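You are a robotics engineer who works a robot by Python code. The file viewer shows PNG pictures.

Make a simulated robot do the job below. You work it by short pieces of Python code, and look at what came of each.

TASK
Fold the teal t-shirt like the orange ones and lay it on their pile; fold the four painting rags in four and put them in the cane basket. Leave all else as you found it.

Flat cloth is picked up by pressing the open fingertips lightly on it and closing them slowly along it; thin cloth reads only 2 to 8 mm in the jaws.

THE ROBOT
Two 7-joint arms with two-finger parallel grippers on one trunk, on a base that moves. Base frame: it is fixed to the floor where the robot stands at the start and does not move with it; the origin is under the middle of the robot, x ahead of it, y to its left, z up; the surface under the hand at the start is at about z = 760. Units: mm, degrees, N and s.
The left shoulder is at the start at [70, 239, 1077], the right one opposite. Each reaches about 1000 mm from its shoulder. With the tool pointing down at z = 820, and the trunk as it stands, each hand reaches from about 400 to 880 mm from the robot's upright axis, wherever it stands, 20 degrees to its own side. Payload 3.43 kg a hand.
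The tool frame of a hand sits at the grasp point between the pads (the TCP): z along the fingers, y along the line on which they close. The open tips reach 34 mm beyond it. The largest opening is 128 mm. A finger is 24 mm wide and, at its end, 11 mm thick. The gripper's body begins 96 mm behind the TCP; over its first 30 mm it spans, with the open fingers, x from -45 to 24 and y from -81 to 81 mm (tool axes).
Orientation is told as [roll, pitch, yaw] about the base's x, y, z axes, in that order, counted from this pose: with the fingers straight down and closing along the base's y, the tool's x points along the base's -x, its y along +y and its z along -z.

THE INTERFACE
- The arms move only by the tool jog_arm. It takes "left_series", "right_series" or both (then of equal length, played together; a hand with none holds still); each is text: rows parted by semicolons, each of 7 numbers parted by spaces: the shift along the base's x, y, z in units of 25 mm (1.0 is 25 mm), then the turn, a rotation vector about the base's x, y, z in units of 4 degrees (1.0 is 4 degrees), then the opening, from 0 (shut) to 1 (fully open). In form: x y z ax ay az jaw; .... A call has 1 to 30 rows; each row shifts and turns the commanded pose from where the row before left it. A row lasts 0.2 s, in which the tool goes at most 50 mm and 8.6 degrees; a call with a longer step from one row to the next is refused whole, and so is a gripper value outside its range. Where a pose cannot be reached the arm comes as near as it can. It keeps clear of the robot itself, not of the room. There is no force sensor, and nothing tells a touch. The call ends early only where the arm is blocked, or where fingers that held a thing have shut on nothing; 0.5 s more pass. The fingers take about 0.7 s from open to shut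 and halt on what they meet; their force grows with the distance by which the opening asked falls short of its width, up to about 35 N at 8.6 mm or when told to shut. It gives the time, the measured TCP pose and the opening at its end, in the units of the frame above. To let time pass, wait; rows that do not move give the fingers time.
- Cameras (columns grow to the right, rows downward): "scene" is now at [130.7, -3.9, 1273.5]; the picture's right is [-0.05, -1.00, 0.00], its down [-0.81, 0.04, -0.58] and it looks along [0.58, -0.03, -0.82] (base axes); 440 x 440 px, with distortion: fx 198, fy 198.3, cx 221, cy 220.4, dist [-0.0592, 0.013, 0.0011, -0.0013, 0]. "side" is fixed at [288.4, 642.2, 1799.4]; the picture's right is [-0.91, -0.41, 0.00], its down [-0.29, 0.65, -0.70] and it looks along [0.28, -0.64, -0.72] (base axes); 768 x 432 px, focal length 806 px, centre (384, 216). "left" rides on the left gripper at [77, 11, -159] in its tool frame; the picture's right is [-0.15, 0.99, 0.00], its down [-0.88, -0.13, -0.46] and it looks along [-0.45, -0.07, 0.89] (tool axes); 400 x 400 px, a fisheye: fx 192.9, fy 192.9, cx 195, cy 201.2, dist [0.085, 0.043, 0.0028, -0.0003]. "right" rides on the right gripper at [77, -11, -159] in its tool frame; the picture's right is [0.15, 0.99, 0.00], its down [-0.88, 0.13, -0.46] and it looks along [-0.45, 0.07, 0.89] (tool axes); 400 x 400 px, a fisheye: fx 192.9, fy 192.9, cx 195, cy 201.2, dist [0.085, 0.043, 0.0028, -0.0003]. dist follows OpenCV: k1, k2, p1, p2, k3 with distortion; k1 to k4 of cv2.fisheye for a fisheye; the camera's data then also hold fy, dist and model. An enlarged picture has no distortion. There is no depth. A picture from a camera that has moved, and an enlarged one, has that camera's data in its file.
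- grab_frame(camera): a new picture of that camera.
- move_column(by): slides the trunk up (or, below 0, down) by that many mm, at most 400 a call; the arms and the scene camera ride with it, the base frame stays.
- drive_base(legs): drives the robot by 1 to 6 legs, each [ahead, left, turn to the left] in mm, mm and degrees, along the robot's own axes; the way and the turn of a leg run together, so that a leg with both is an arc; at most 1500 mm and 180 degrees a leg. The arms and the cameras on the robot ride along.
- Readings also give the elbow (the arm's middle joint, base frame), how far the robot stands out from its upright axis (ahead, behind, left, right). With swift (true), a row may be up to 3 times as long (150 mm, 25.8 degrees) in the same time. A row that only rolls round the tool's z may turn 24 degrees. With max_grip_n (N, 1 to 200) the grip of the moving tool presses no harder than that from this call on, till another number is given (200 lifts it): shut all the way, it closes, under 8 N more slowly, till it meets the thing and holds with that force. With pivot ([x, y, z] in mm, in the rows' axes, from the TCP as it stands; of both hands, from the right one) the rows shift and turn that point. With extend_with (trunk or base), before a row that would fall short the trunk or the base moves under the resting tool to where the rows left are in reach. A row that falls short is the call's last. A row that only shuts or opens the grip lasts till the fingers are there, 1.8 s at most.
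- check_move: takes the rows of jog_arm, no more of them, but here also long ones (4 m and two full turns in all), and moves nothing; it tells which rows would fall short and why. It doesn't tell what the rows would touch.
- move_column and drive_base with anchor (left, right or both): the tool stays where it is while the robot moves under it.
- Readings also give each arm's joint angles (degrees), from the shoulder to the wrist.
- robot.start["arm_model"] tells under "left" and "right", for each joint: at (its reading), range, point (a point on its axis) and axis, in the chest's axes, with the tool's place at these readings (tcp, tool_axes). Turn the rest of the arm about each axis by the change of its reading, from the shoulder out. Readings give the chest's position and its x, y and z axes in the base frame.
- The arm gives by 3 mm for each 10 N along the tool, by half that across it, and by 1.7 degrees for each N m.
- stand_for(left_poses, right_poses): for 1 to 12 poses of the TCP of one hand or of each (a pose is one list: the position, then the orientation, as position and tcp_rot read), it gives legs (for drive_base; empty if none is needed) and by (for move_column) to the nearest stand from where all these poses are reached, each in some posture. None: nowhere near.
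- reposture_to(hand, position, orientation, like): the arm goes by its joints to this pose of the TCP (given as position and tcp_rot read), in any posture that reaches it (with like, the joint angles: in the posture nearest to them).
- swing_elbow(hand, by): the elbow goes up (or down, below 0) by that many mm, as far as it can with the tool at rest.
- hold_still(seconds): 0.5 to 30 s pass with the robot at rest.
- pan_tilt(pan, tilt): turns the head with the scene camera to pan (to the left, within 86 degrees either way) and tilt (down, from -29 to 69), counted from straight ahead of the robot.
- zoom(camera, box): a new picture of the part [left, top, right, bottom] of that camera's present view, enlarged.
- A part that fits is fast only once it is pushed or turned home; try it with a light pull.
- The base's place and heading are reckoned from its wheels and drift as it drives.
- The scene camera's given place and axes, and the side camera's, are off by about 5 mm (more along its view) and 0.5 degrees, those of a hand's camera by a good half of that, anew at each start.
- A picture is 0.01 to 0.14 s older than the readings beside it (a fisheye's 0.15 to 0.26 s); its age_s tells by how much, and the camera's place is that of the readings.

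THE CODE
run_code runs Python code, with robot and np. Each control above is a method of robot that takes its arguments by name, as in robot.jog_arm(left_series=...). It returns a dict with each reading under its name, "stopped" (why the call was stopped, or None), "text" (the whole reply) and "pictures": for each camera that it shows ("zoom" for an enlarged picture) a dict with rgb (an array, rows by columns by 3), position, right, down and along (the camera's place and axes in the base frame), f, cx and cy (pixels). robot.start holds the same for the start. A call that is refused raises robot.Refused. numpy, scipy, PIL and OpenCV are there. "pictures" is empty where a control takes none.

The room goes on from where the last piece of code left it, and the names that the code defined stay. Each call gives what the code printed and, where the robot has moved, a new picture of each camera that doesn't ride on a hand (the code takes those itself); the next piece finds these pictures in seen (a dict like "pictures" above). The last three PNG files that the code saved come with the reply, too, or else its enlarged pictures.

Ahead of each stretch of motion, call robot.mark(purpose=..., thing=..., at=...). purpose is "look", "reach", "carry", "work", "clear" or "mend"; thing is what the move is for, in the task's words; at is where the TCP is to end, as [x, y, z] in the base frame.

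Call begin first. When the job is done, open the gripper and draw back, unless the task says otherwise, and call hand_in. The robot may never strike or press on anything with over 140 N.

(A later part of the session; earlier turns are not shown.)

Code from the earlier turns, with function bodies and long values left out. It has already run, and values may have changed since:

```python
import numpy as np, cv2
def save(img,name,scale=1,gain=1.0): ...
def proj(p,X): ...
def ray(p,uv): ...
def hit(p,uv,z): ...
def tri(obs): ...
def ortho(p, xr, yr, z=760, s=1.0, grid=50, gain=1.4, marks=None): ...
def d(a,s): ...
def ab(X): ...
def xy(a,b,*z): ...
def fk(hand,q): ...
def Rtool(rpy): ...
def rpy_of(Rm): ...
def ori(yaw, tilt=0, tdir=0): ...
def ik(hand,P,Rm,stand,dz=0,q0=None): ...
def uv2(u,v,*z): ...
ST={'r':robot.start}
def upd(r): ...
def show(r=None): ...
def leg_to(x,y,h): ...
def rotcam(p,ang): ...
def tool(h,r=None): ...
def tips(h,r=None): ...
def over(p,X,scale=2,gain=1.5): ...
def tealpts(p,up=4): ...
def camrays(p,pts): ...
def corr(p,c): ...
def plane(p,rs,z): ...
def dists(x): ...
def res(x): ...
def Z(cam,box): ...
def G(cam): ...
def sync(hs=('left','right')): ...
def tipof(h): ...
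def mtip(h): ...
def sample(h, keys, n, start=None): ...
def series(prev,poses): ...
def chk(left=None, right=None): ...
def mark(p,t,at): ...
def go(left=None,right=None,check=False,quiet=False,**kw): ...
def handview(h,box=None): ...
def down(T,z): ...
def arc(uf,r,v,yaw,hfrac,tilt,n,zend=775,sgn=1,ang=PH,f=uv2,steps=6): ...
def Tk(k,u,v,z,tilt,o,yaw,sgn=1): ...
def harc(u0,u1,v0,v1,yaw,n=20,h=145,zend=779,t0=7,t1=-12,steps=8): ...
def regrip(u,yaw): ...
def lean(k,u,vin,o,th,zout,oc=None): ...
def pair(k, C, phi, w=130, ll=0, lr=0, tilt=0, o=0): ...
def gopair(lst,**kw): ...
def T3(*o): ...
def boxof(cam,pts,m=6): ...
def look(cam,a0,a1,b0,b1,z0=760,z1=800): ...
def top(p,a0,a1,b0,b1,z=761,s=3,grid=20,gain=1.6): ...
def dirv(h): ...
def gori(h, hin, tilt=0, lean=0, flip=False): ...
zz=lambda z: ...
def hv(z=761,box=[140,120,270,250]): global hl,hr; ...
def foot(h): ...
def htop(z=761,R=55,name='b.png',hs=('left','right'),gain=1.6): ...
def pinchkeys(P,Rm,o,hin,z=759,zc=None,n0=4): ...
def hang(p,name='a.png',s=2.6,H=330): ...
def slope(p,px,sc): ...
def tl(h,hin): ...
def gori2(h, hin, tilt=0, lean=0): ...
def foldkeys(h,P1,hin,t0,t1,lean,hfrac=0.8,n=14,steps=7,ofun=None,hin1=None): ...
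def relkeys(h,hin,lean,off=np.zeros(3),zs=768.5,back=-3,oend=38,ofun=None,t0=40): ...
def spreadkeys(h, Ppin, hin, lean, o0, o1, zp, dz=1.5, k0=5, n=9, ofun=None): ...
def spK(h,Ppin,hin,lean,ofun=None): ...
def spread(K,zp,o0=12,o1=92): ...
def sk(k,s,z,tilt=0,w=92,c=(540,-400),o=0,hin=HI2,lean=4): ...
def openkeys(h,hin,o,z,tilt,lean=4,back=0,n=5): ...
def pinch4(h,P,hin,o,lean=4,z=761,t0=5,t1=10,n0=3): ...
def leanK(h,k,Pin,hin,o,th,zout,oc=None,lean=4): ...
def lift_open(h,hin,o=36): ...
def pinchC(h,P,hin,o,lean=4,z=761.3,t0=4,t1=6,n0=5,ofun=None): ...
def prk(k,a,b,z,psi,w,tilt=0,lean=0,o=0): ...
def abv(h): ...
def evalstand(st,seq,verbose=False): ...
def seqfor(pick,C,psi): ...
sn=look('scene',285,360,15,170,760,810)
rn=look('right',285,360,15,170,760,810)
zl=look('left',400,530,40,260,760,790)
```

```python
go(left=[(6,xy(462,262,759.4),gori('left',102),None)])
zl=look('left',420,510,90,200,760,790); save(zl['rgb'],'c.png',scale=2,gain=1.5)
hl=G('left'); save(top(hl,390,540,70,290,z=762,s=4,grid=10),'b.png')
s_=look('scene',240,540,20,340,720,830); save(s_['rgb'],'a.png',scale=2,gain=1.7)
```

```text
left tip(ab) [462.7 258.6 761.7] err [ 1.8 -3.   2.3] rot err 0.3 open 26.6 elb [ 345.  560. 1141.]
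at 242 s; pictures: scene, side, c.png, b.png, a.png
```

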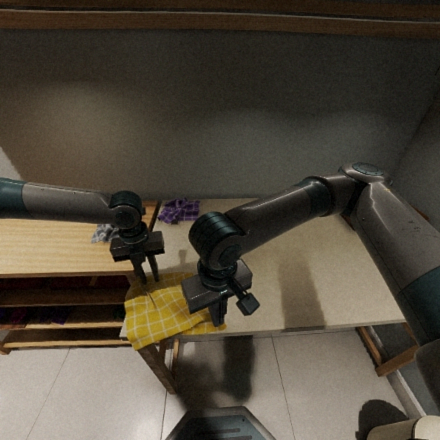

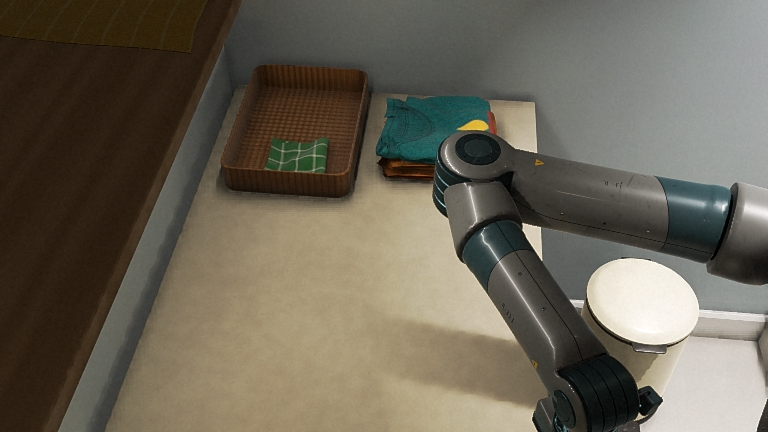

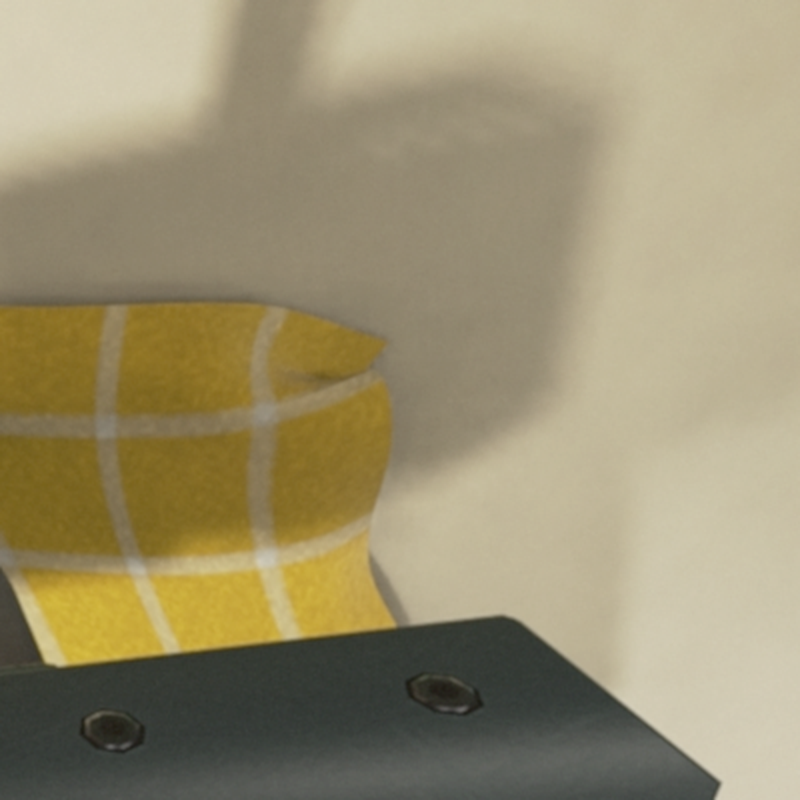

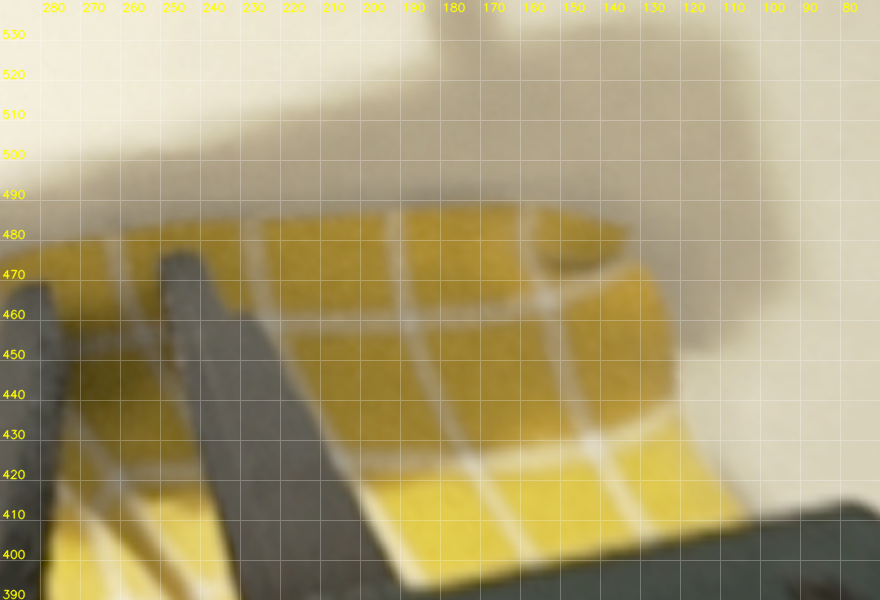

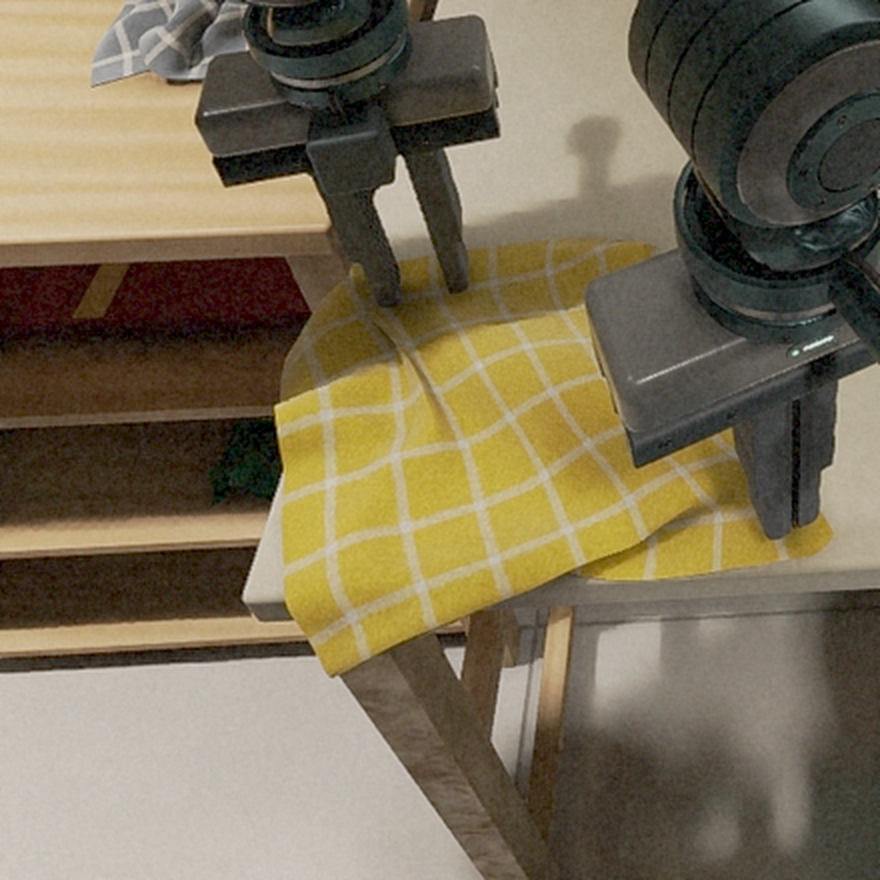

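```python
mark('reach','yellow painting rag',xy(474,151,784))
go(left=[(2,xy(464,257,778),None,None),(5,xy(472,205,795),gori('left',94),None),(9,xy(474,151,786),gori('left',88),None)])
hv(762,box=[130,100,280,250]); htop(762,R=50,hs=('left',))
```

```text
left tip(ab) [474.6 150.8 785.8] err [ 0.6  0.  -0.2] rot err 0.3 open 26.9 elb [ 398.  465. 1154.]
at 245 s; pictures: scene, side, a.png, b.png
```

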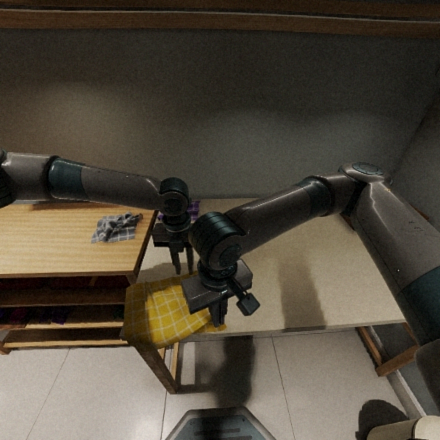

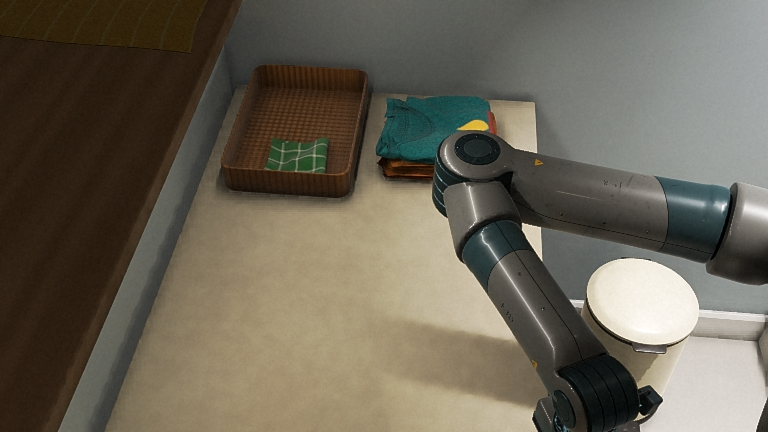

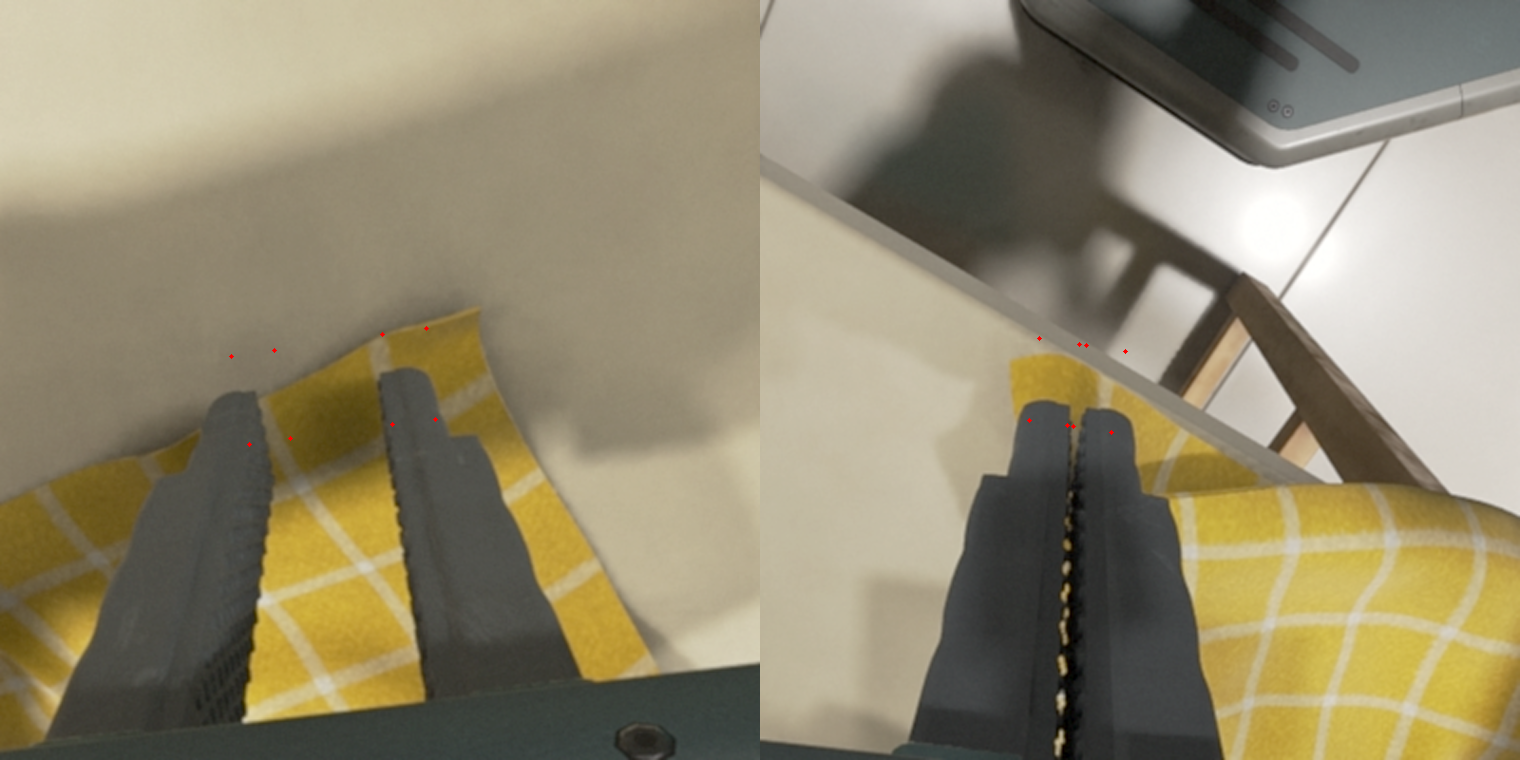

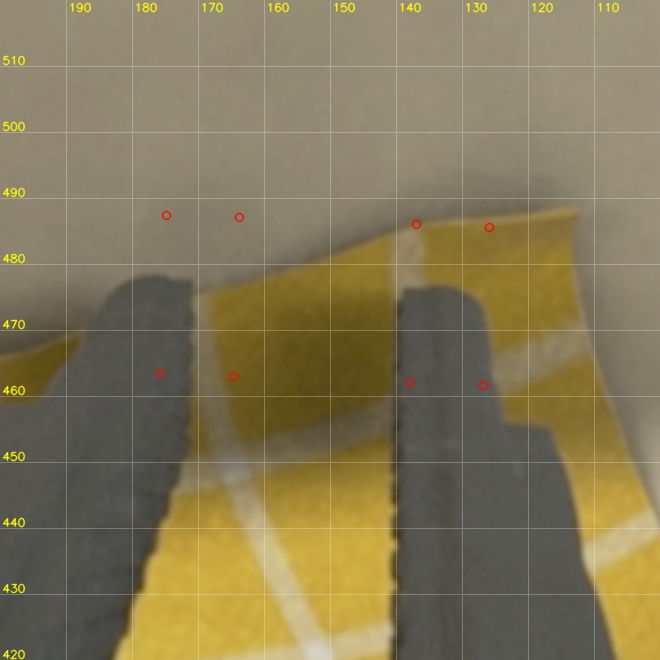

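```python
P=xy(471,128.5); Rm=gori('left',102)
mark('reach','yellow painting rag',xy(471,128.5,759))
r=go(left=[(4,xy(471,128.5,776),Rm,28)]+pinchkeys(P,Rm,28,102,z=758.7,n0=7))
print(r['left_opening'],r['right_opening'])
hv(762,box=[150,130,250,230])
```

```text
left tip(ab) [469.7 137.2 761.7] err [ 1.6 -1.6  3. ] rot err 0.4 open 1.2 elb [ 405.  454. 1141.]
1.2 1.9
at 248 s; pictures: scene, side, a.png
```

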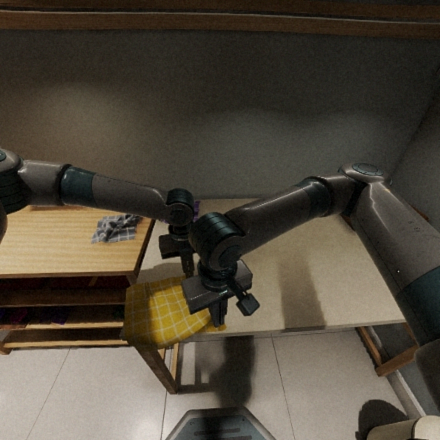

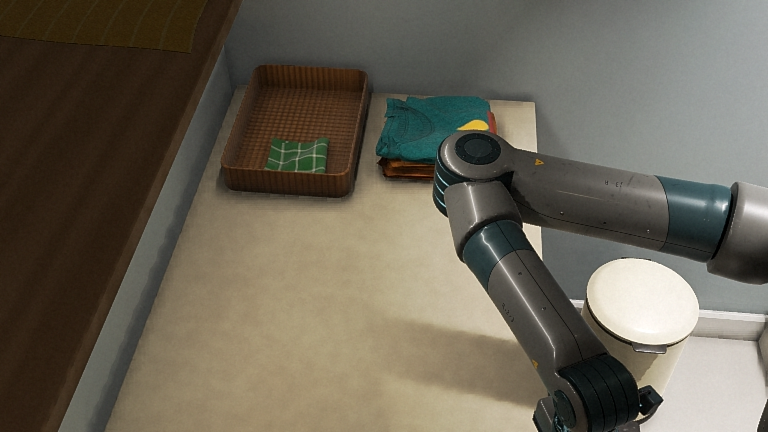

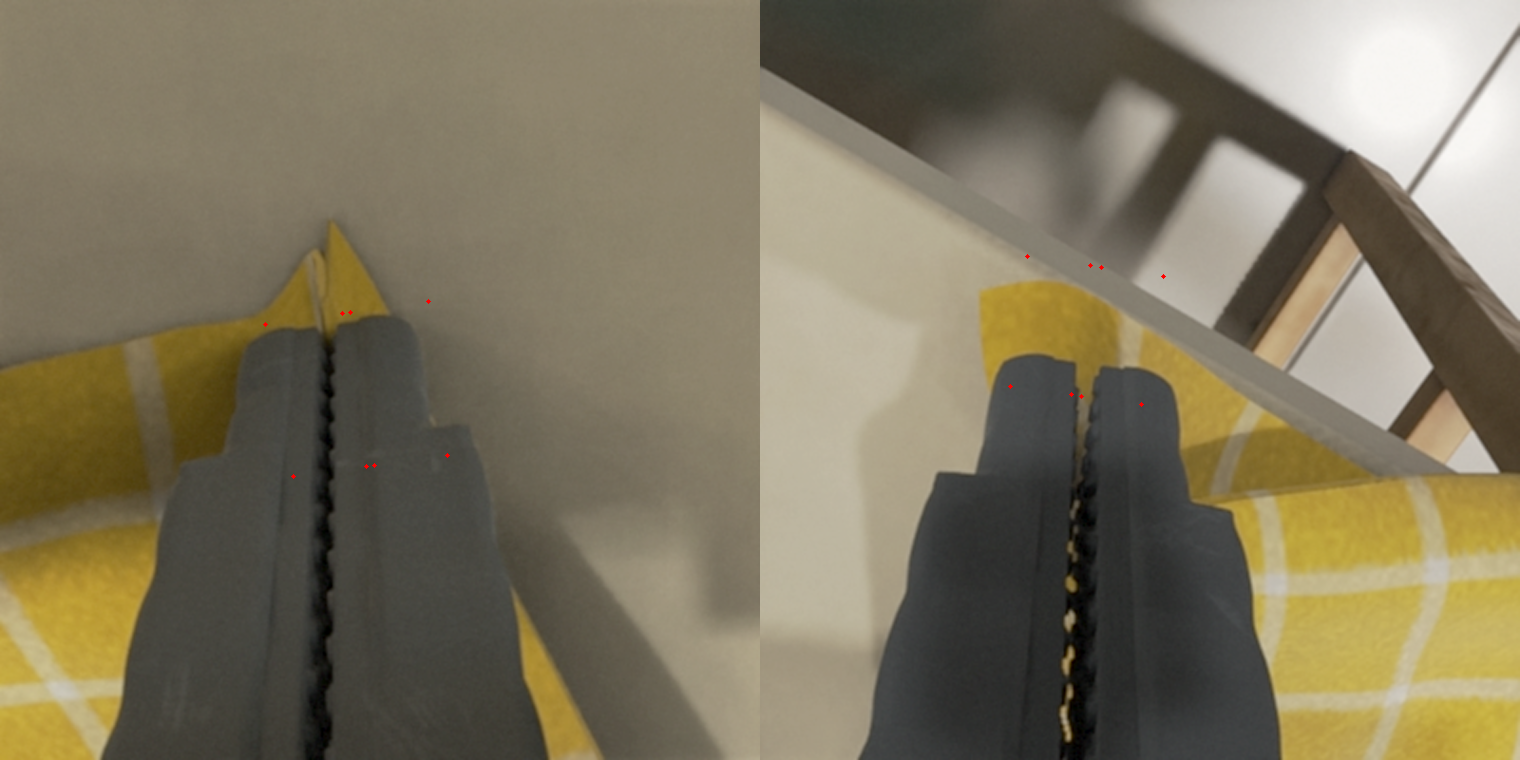

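```python
mark('work','yellow painting rag',xy(540,-40,1020))
gopair([prk(4,400,88,850,27,192,lean=0), prk(10,470,30,960,29,205,lean=2), prk(16,540,-40,1022,30,212,lean=3)])
s_=look('scene',380,700,-160,80,760,1050); save(s_['rgb'],'b.png',scale=2,gain=1.7)
hv(900,box=[130,110,270,250])
sd=G('side'); 
hang(s_,'c.png')
```

```text
left tip(ab) [ 632.     9.4 1022.3] err [ 1.4 -3.4  0.3] rot err 0.6 open 1.1 elb [ 405.  255. 1237.]
right tip(ab) [ 449.9  -94.2 1021.5] err [ 2.  -0.6 -0.5] rot err 0.2 open 1.9 elb [ 351. -415. 1201.]
w 209.50138952108543
at 254 s; pictures: scene, side, b.png, a.png, c.png
```

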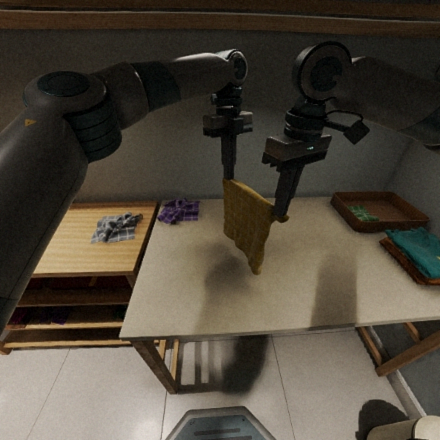

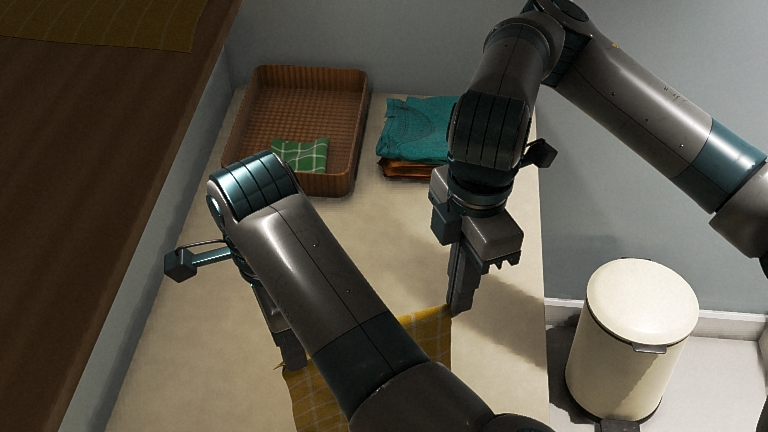

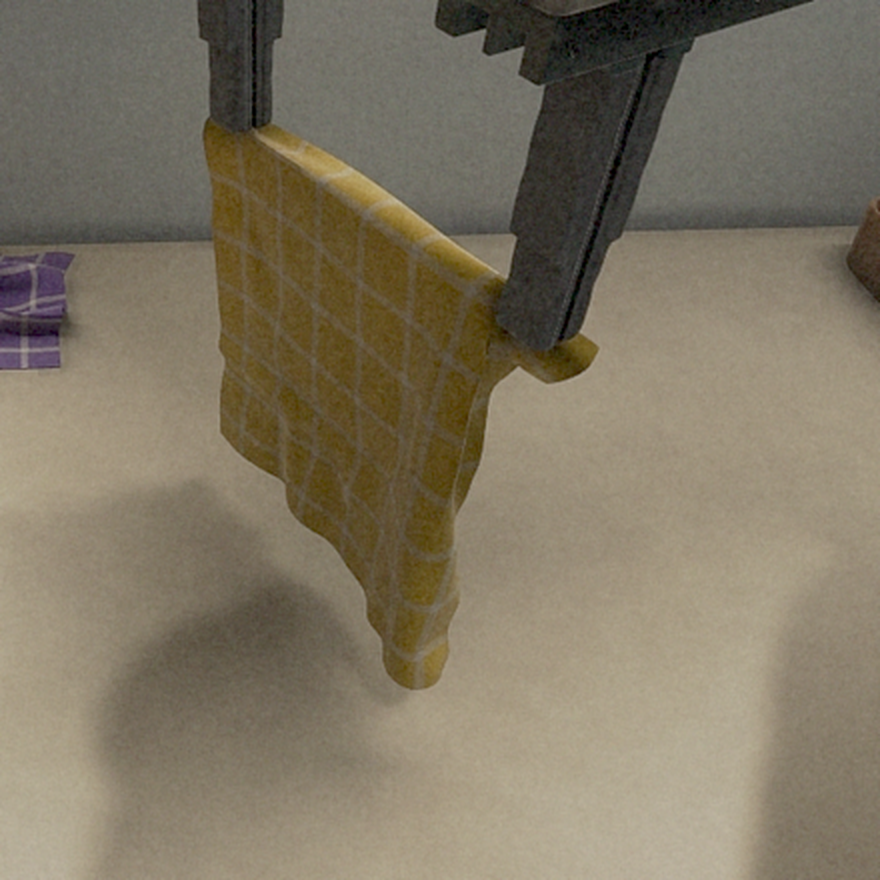

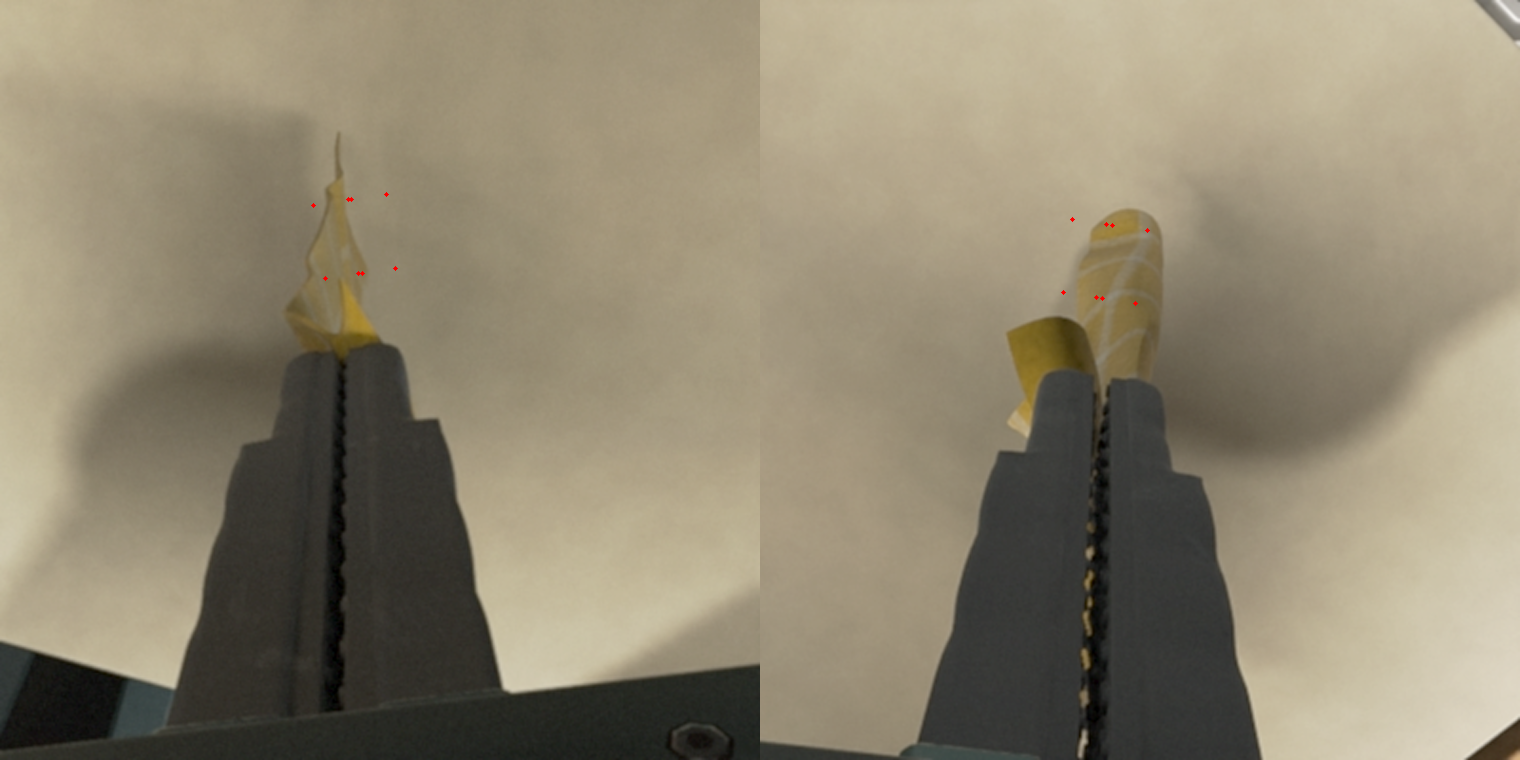

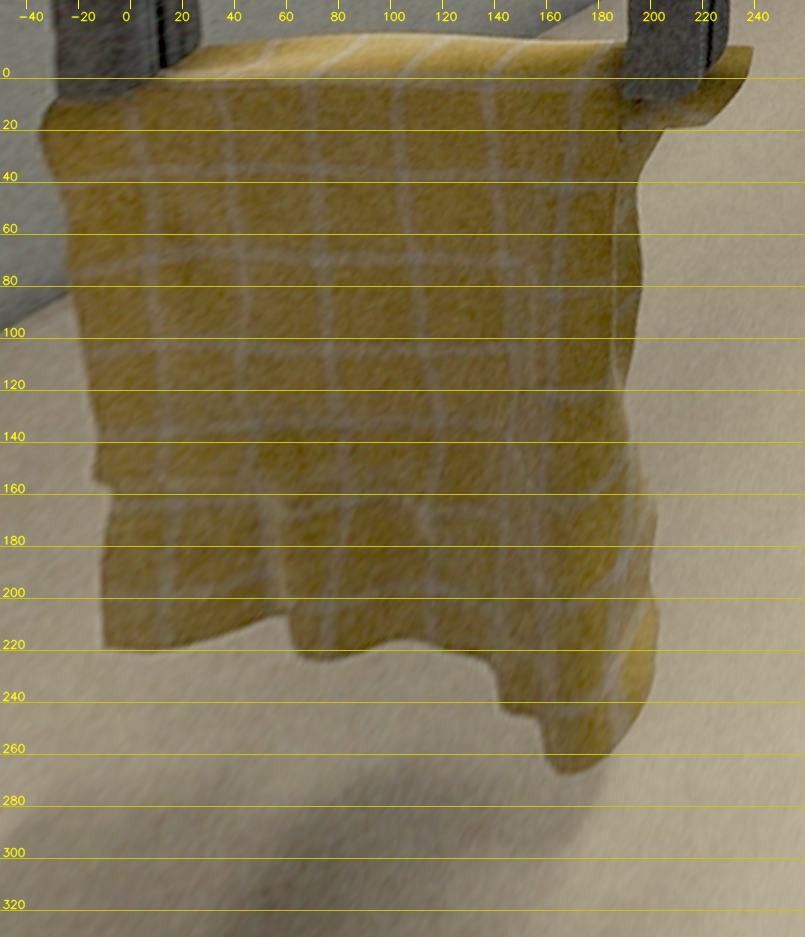

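```python
C0=np.array([540,-40.]); n=abv(120)
def sK(k,s,z,w=209,tilt=0,lean=2,o=0,t=0): 
    c=C0+n*s+abv(30)*t; return prk(k,c[0],c[1],z,30,w,tilt=tilt,lean=lean,o=o)
mark('work','yellow painting rag',xy(*(C0+n*155),868))
gopair([sK(3,24,999),sK(6,58,968),sK(10,108,922),sK(14,155,870)])
s_=look('scene',360,720,-160,200,760,880); save(s_['rgb'],'a.png',scale=2,gain=1.7)
hl=G('left'); hr=G('right')
save(np.hstack([top(s_,380,700,-140,160,z=762,s=2.2,gain=1.7),top(hl,380,700,-140,160,z=762,s=2.2),top(hr,380,700,-140,160,z=762,s=2.2)]),'b.png')
```

```text
left tip(ab) [554.1 145.  871. ] err [ 1.5 -1.1  1. ] rot err 0.1 open 1.1 elb [ 397.  443. 1193.]
right tip(ab) [374.3  41.  870.7] err [ 2.5 -0.2  0.7] rot err 0.2 open 1.9 elb [ 423. -296. 1141.]
at 258 s; pictures: scene, side, a.png, b.png
```

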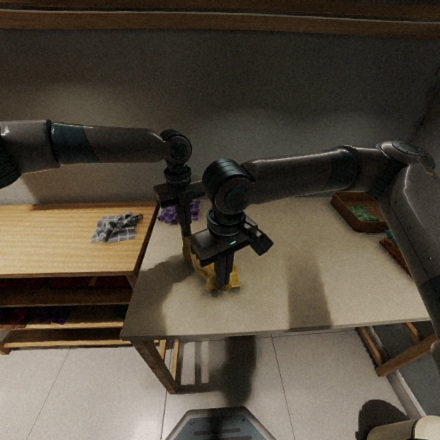

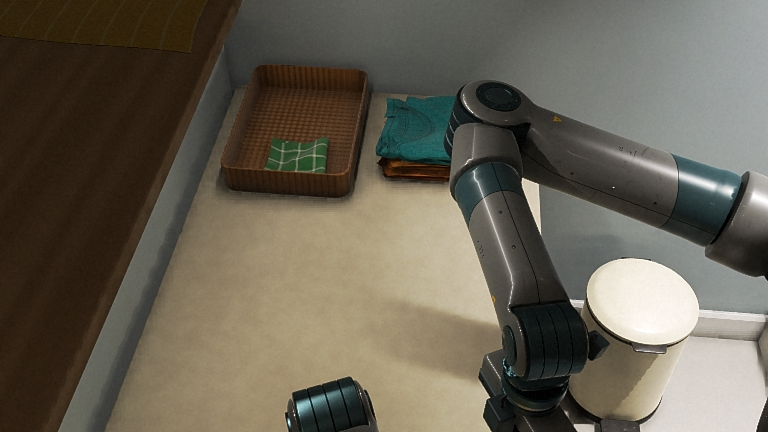

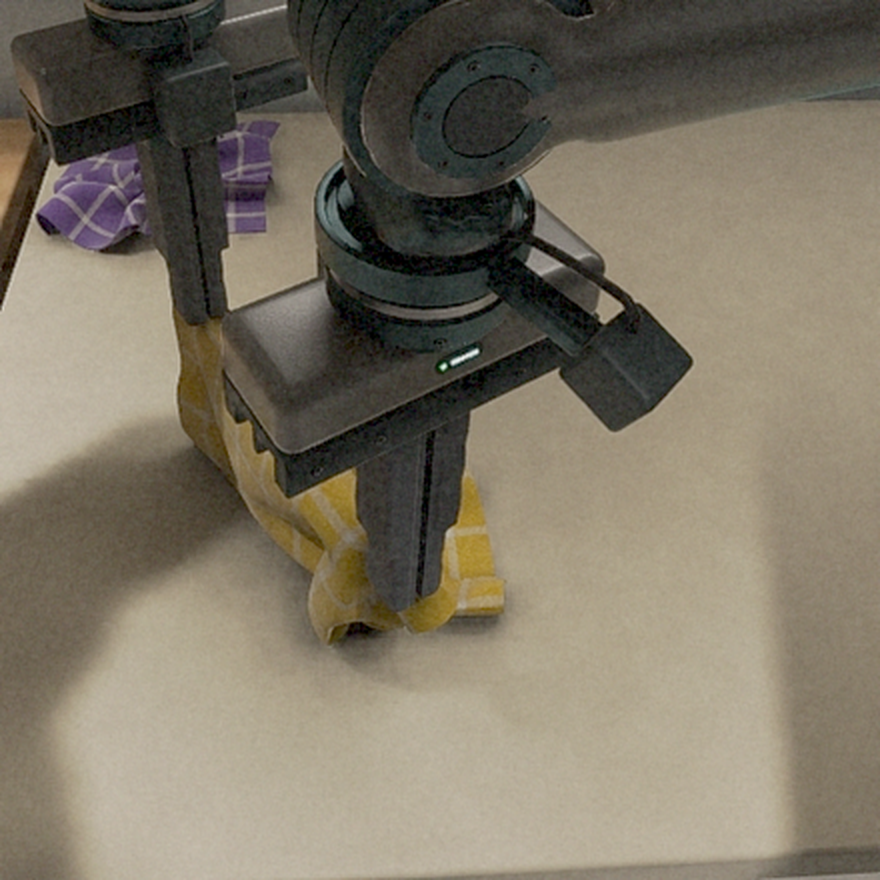

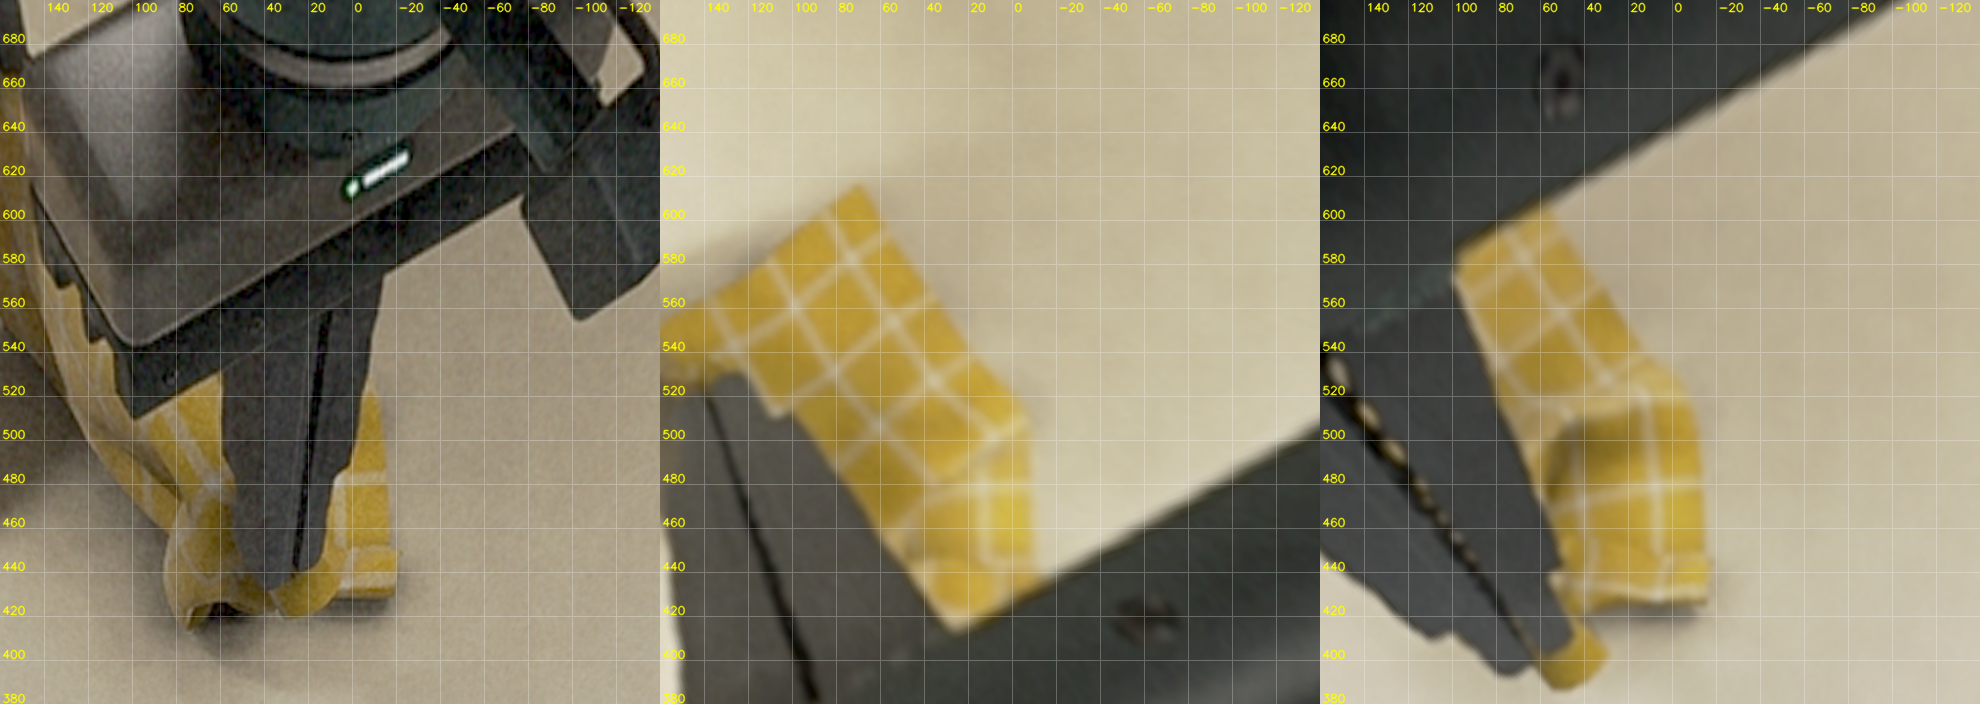

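```python
zr=look('right',390,540,-40,100,760,790); save(zr['rgb'],'a.png',scale=2,gain=1.4)
zs=look('scene',390,500,-40,100,760,800); save(zs['rgb'],'b.png',scale=2,gain=1.8)
zl=look('left',400,630,-40,170,760,790); save(zl['rgb'],'c.png',scale=2,gain=1.4)
```

```text
at 258 s; pictures: a.png, b.png, c.png
```

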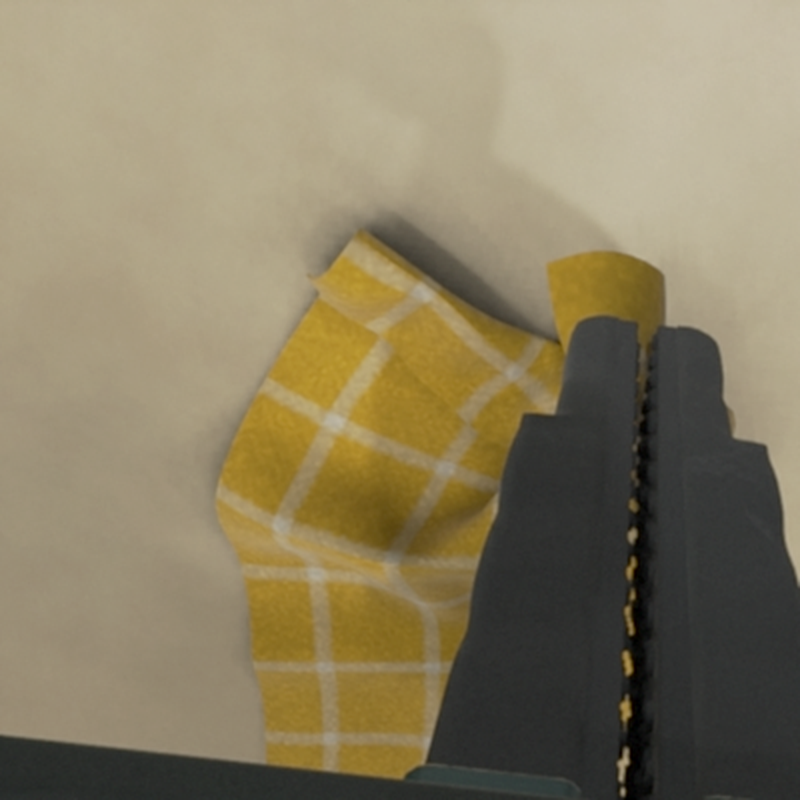

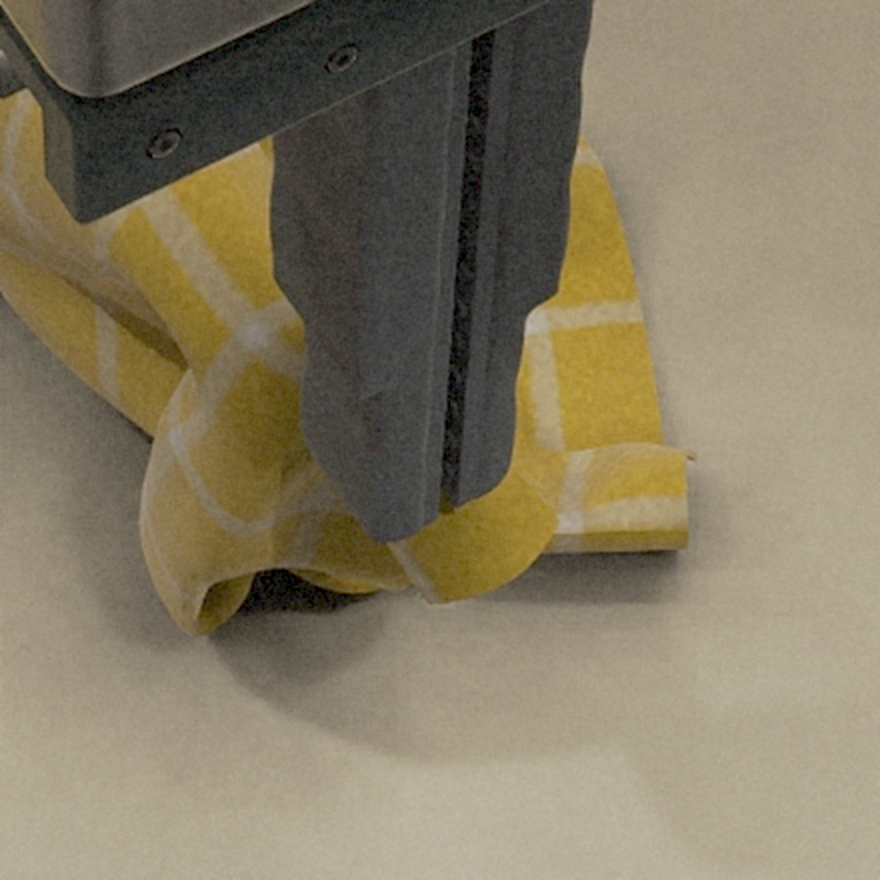

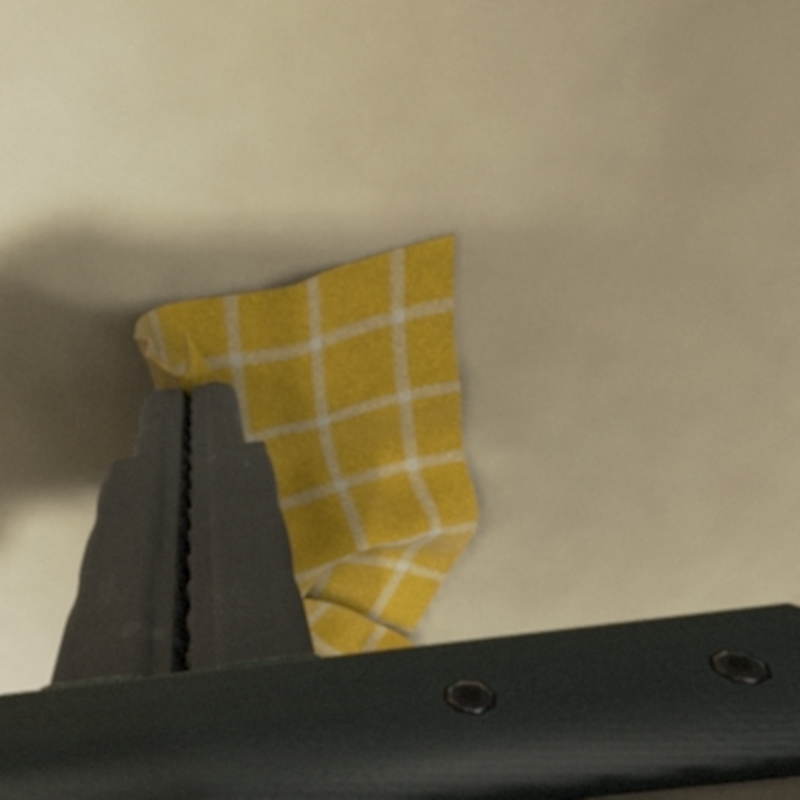

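```python
mark('mend','yellow painting rag',xy(405,-75,768))
gopair([sK(4,110,850,t=-8),sK(8,58,805,t=-20),sK(12,28,768,t=-28,w=207)])
P=mtip('right'); f=-dirv(120)
go(right=[(4,P+f*11+zz(1),gori('right',120),28),(7,P+f*16+zz(22),None,28)])
hv(762,box=[130,100,280,250]); htop(762,R=70,hs=('right',))
```

```text
left tip(ab) [591.9  20.4 767.3] err [ 1.  -1.3 -0.7] rot err 0.3 open 1.1 elb [ 437.  314. 1118.]
right tip(ab) [413.1 -83.3 767.9] err [ 1.5 -1.3 -0.1] rot err 0.2 open 1.9 elb [ 369. -423. 1069.]
right tip(ab) [421.6 -97.5 789.4] err [ 0.5 -0.2 -0.5] rot err 0.2 open 27.8 elb [ 363. -431. 1082.]
at 263 s; pictures: scene, side, a.png, b.png
```

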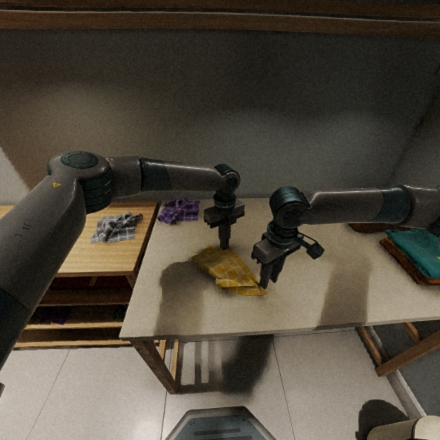

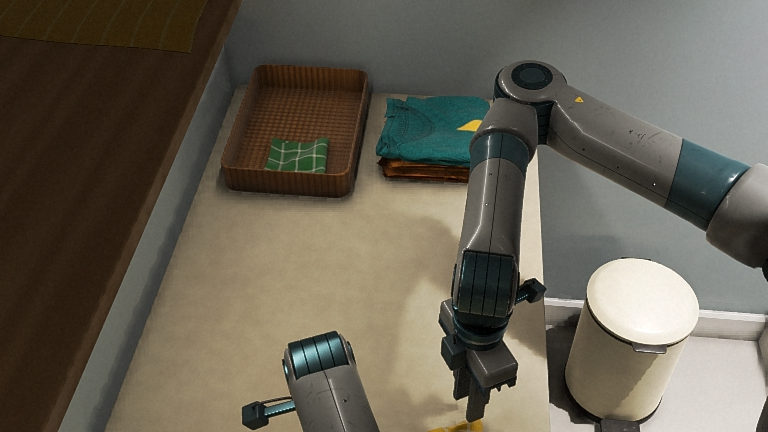

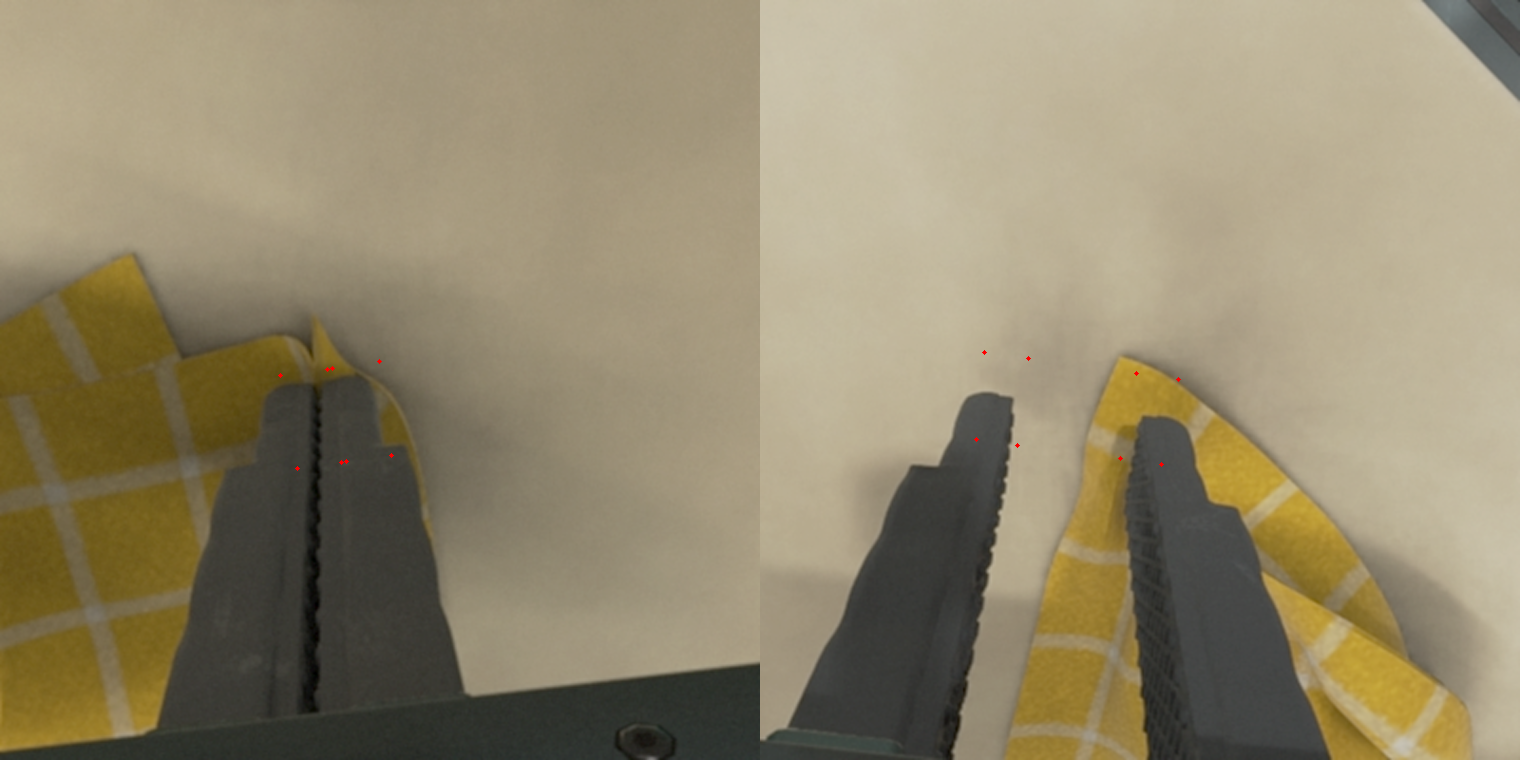

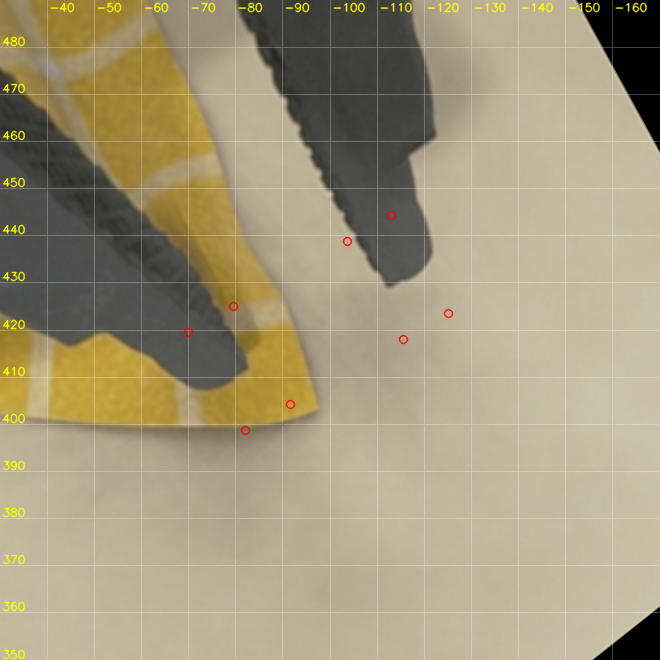

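```python
zs=look('scene',380,480,-120,0,760,790); save(zs['rgb'],'a.png',scale=2,gain=1.8)
zr=look('right',380,480,-120,0,760,790); save(zr['rgb'],'b.png',scale=2,gain=1.3)
zd=look('side',380,480,-120,0,760,790); save(zd['rgb'],'c.png',gain=1.6)
```

```text
at 263 s; pictures: a.png, b.png, c.png
```

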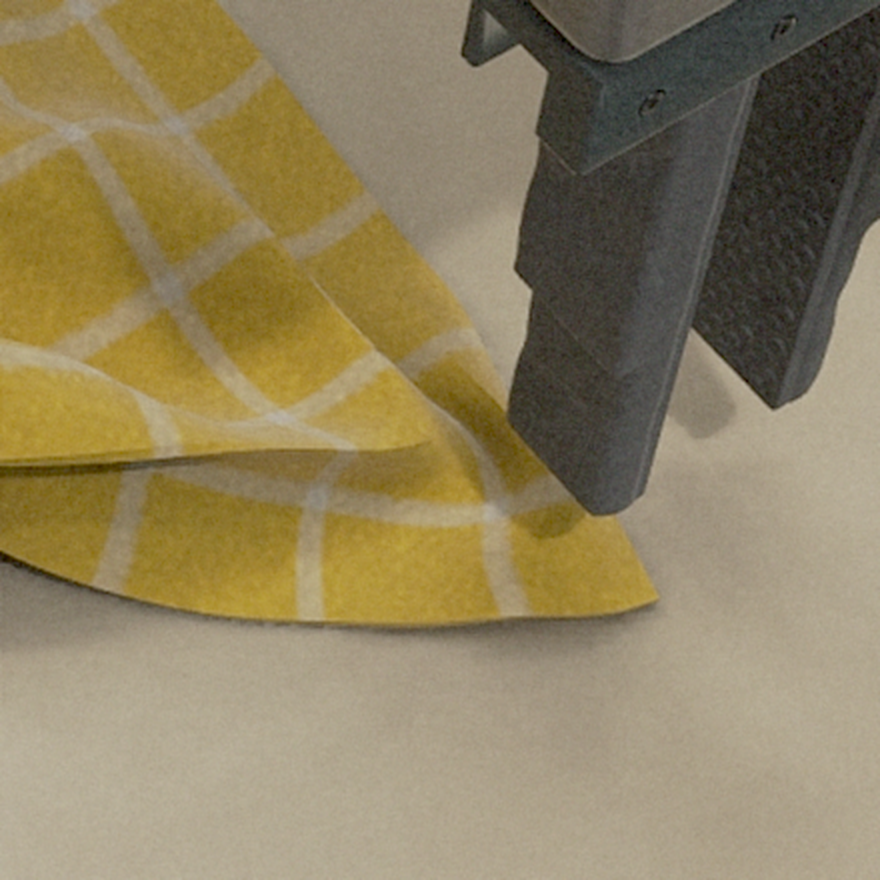

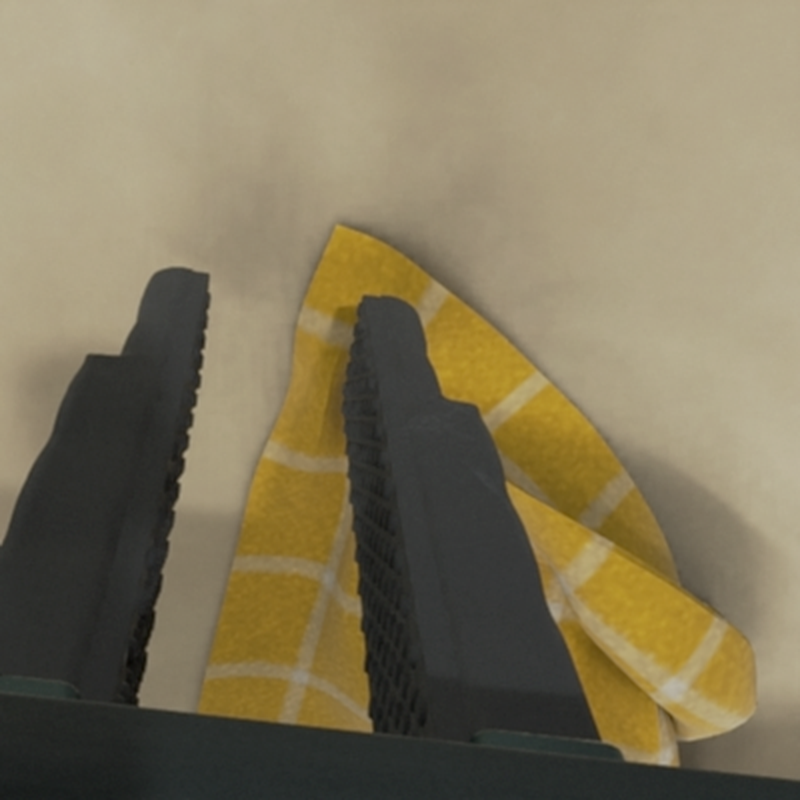

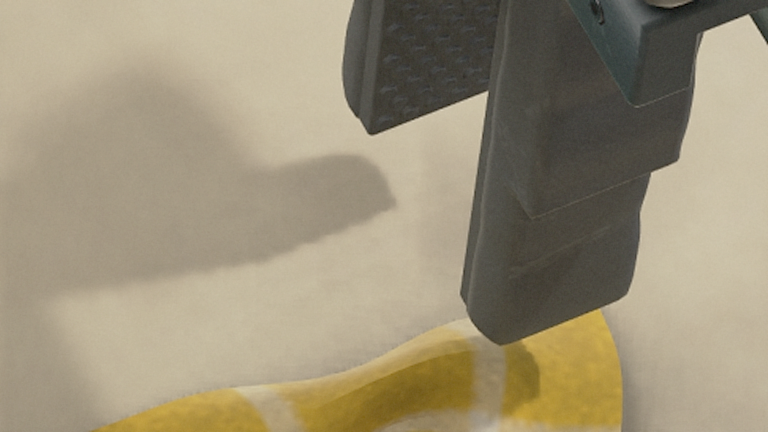

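```python
P=xy(411.5,-76.5); Rm=gori('right',101)
mark('mend','yellow painting rag',xy(411.5,-76.5,759))
r=go(right=[(5,xy(411.5,-76.5,777),Rm,28)]+pinchkeys(P,Rm,28,101,z=758.7,n0=8))
print(r['left_opening'],r['right_opening'])
hv(762,box=[150,130,250,230])
```

```text
right tip(ab) [410.6 -67.  761.2] err [ 1.6 -0.9  2.5] rot err 0.4 open 1.4 elb [ 384. -401. 1064.]
1.1 1.4
at 266 s; pictures: scene, side, a.png
```

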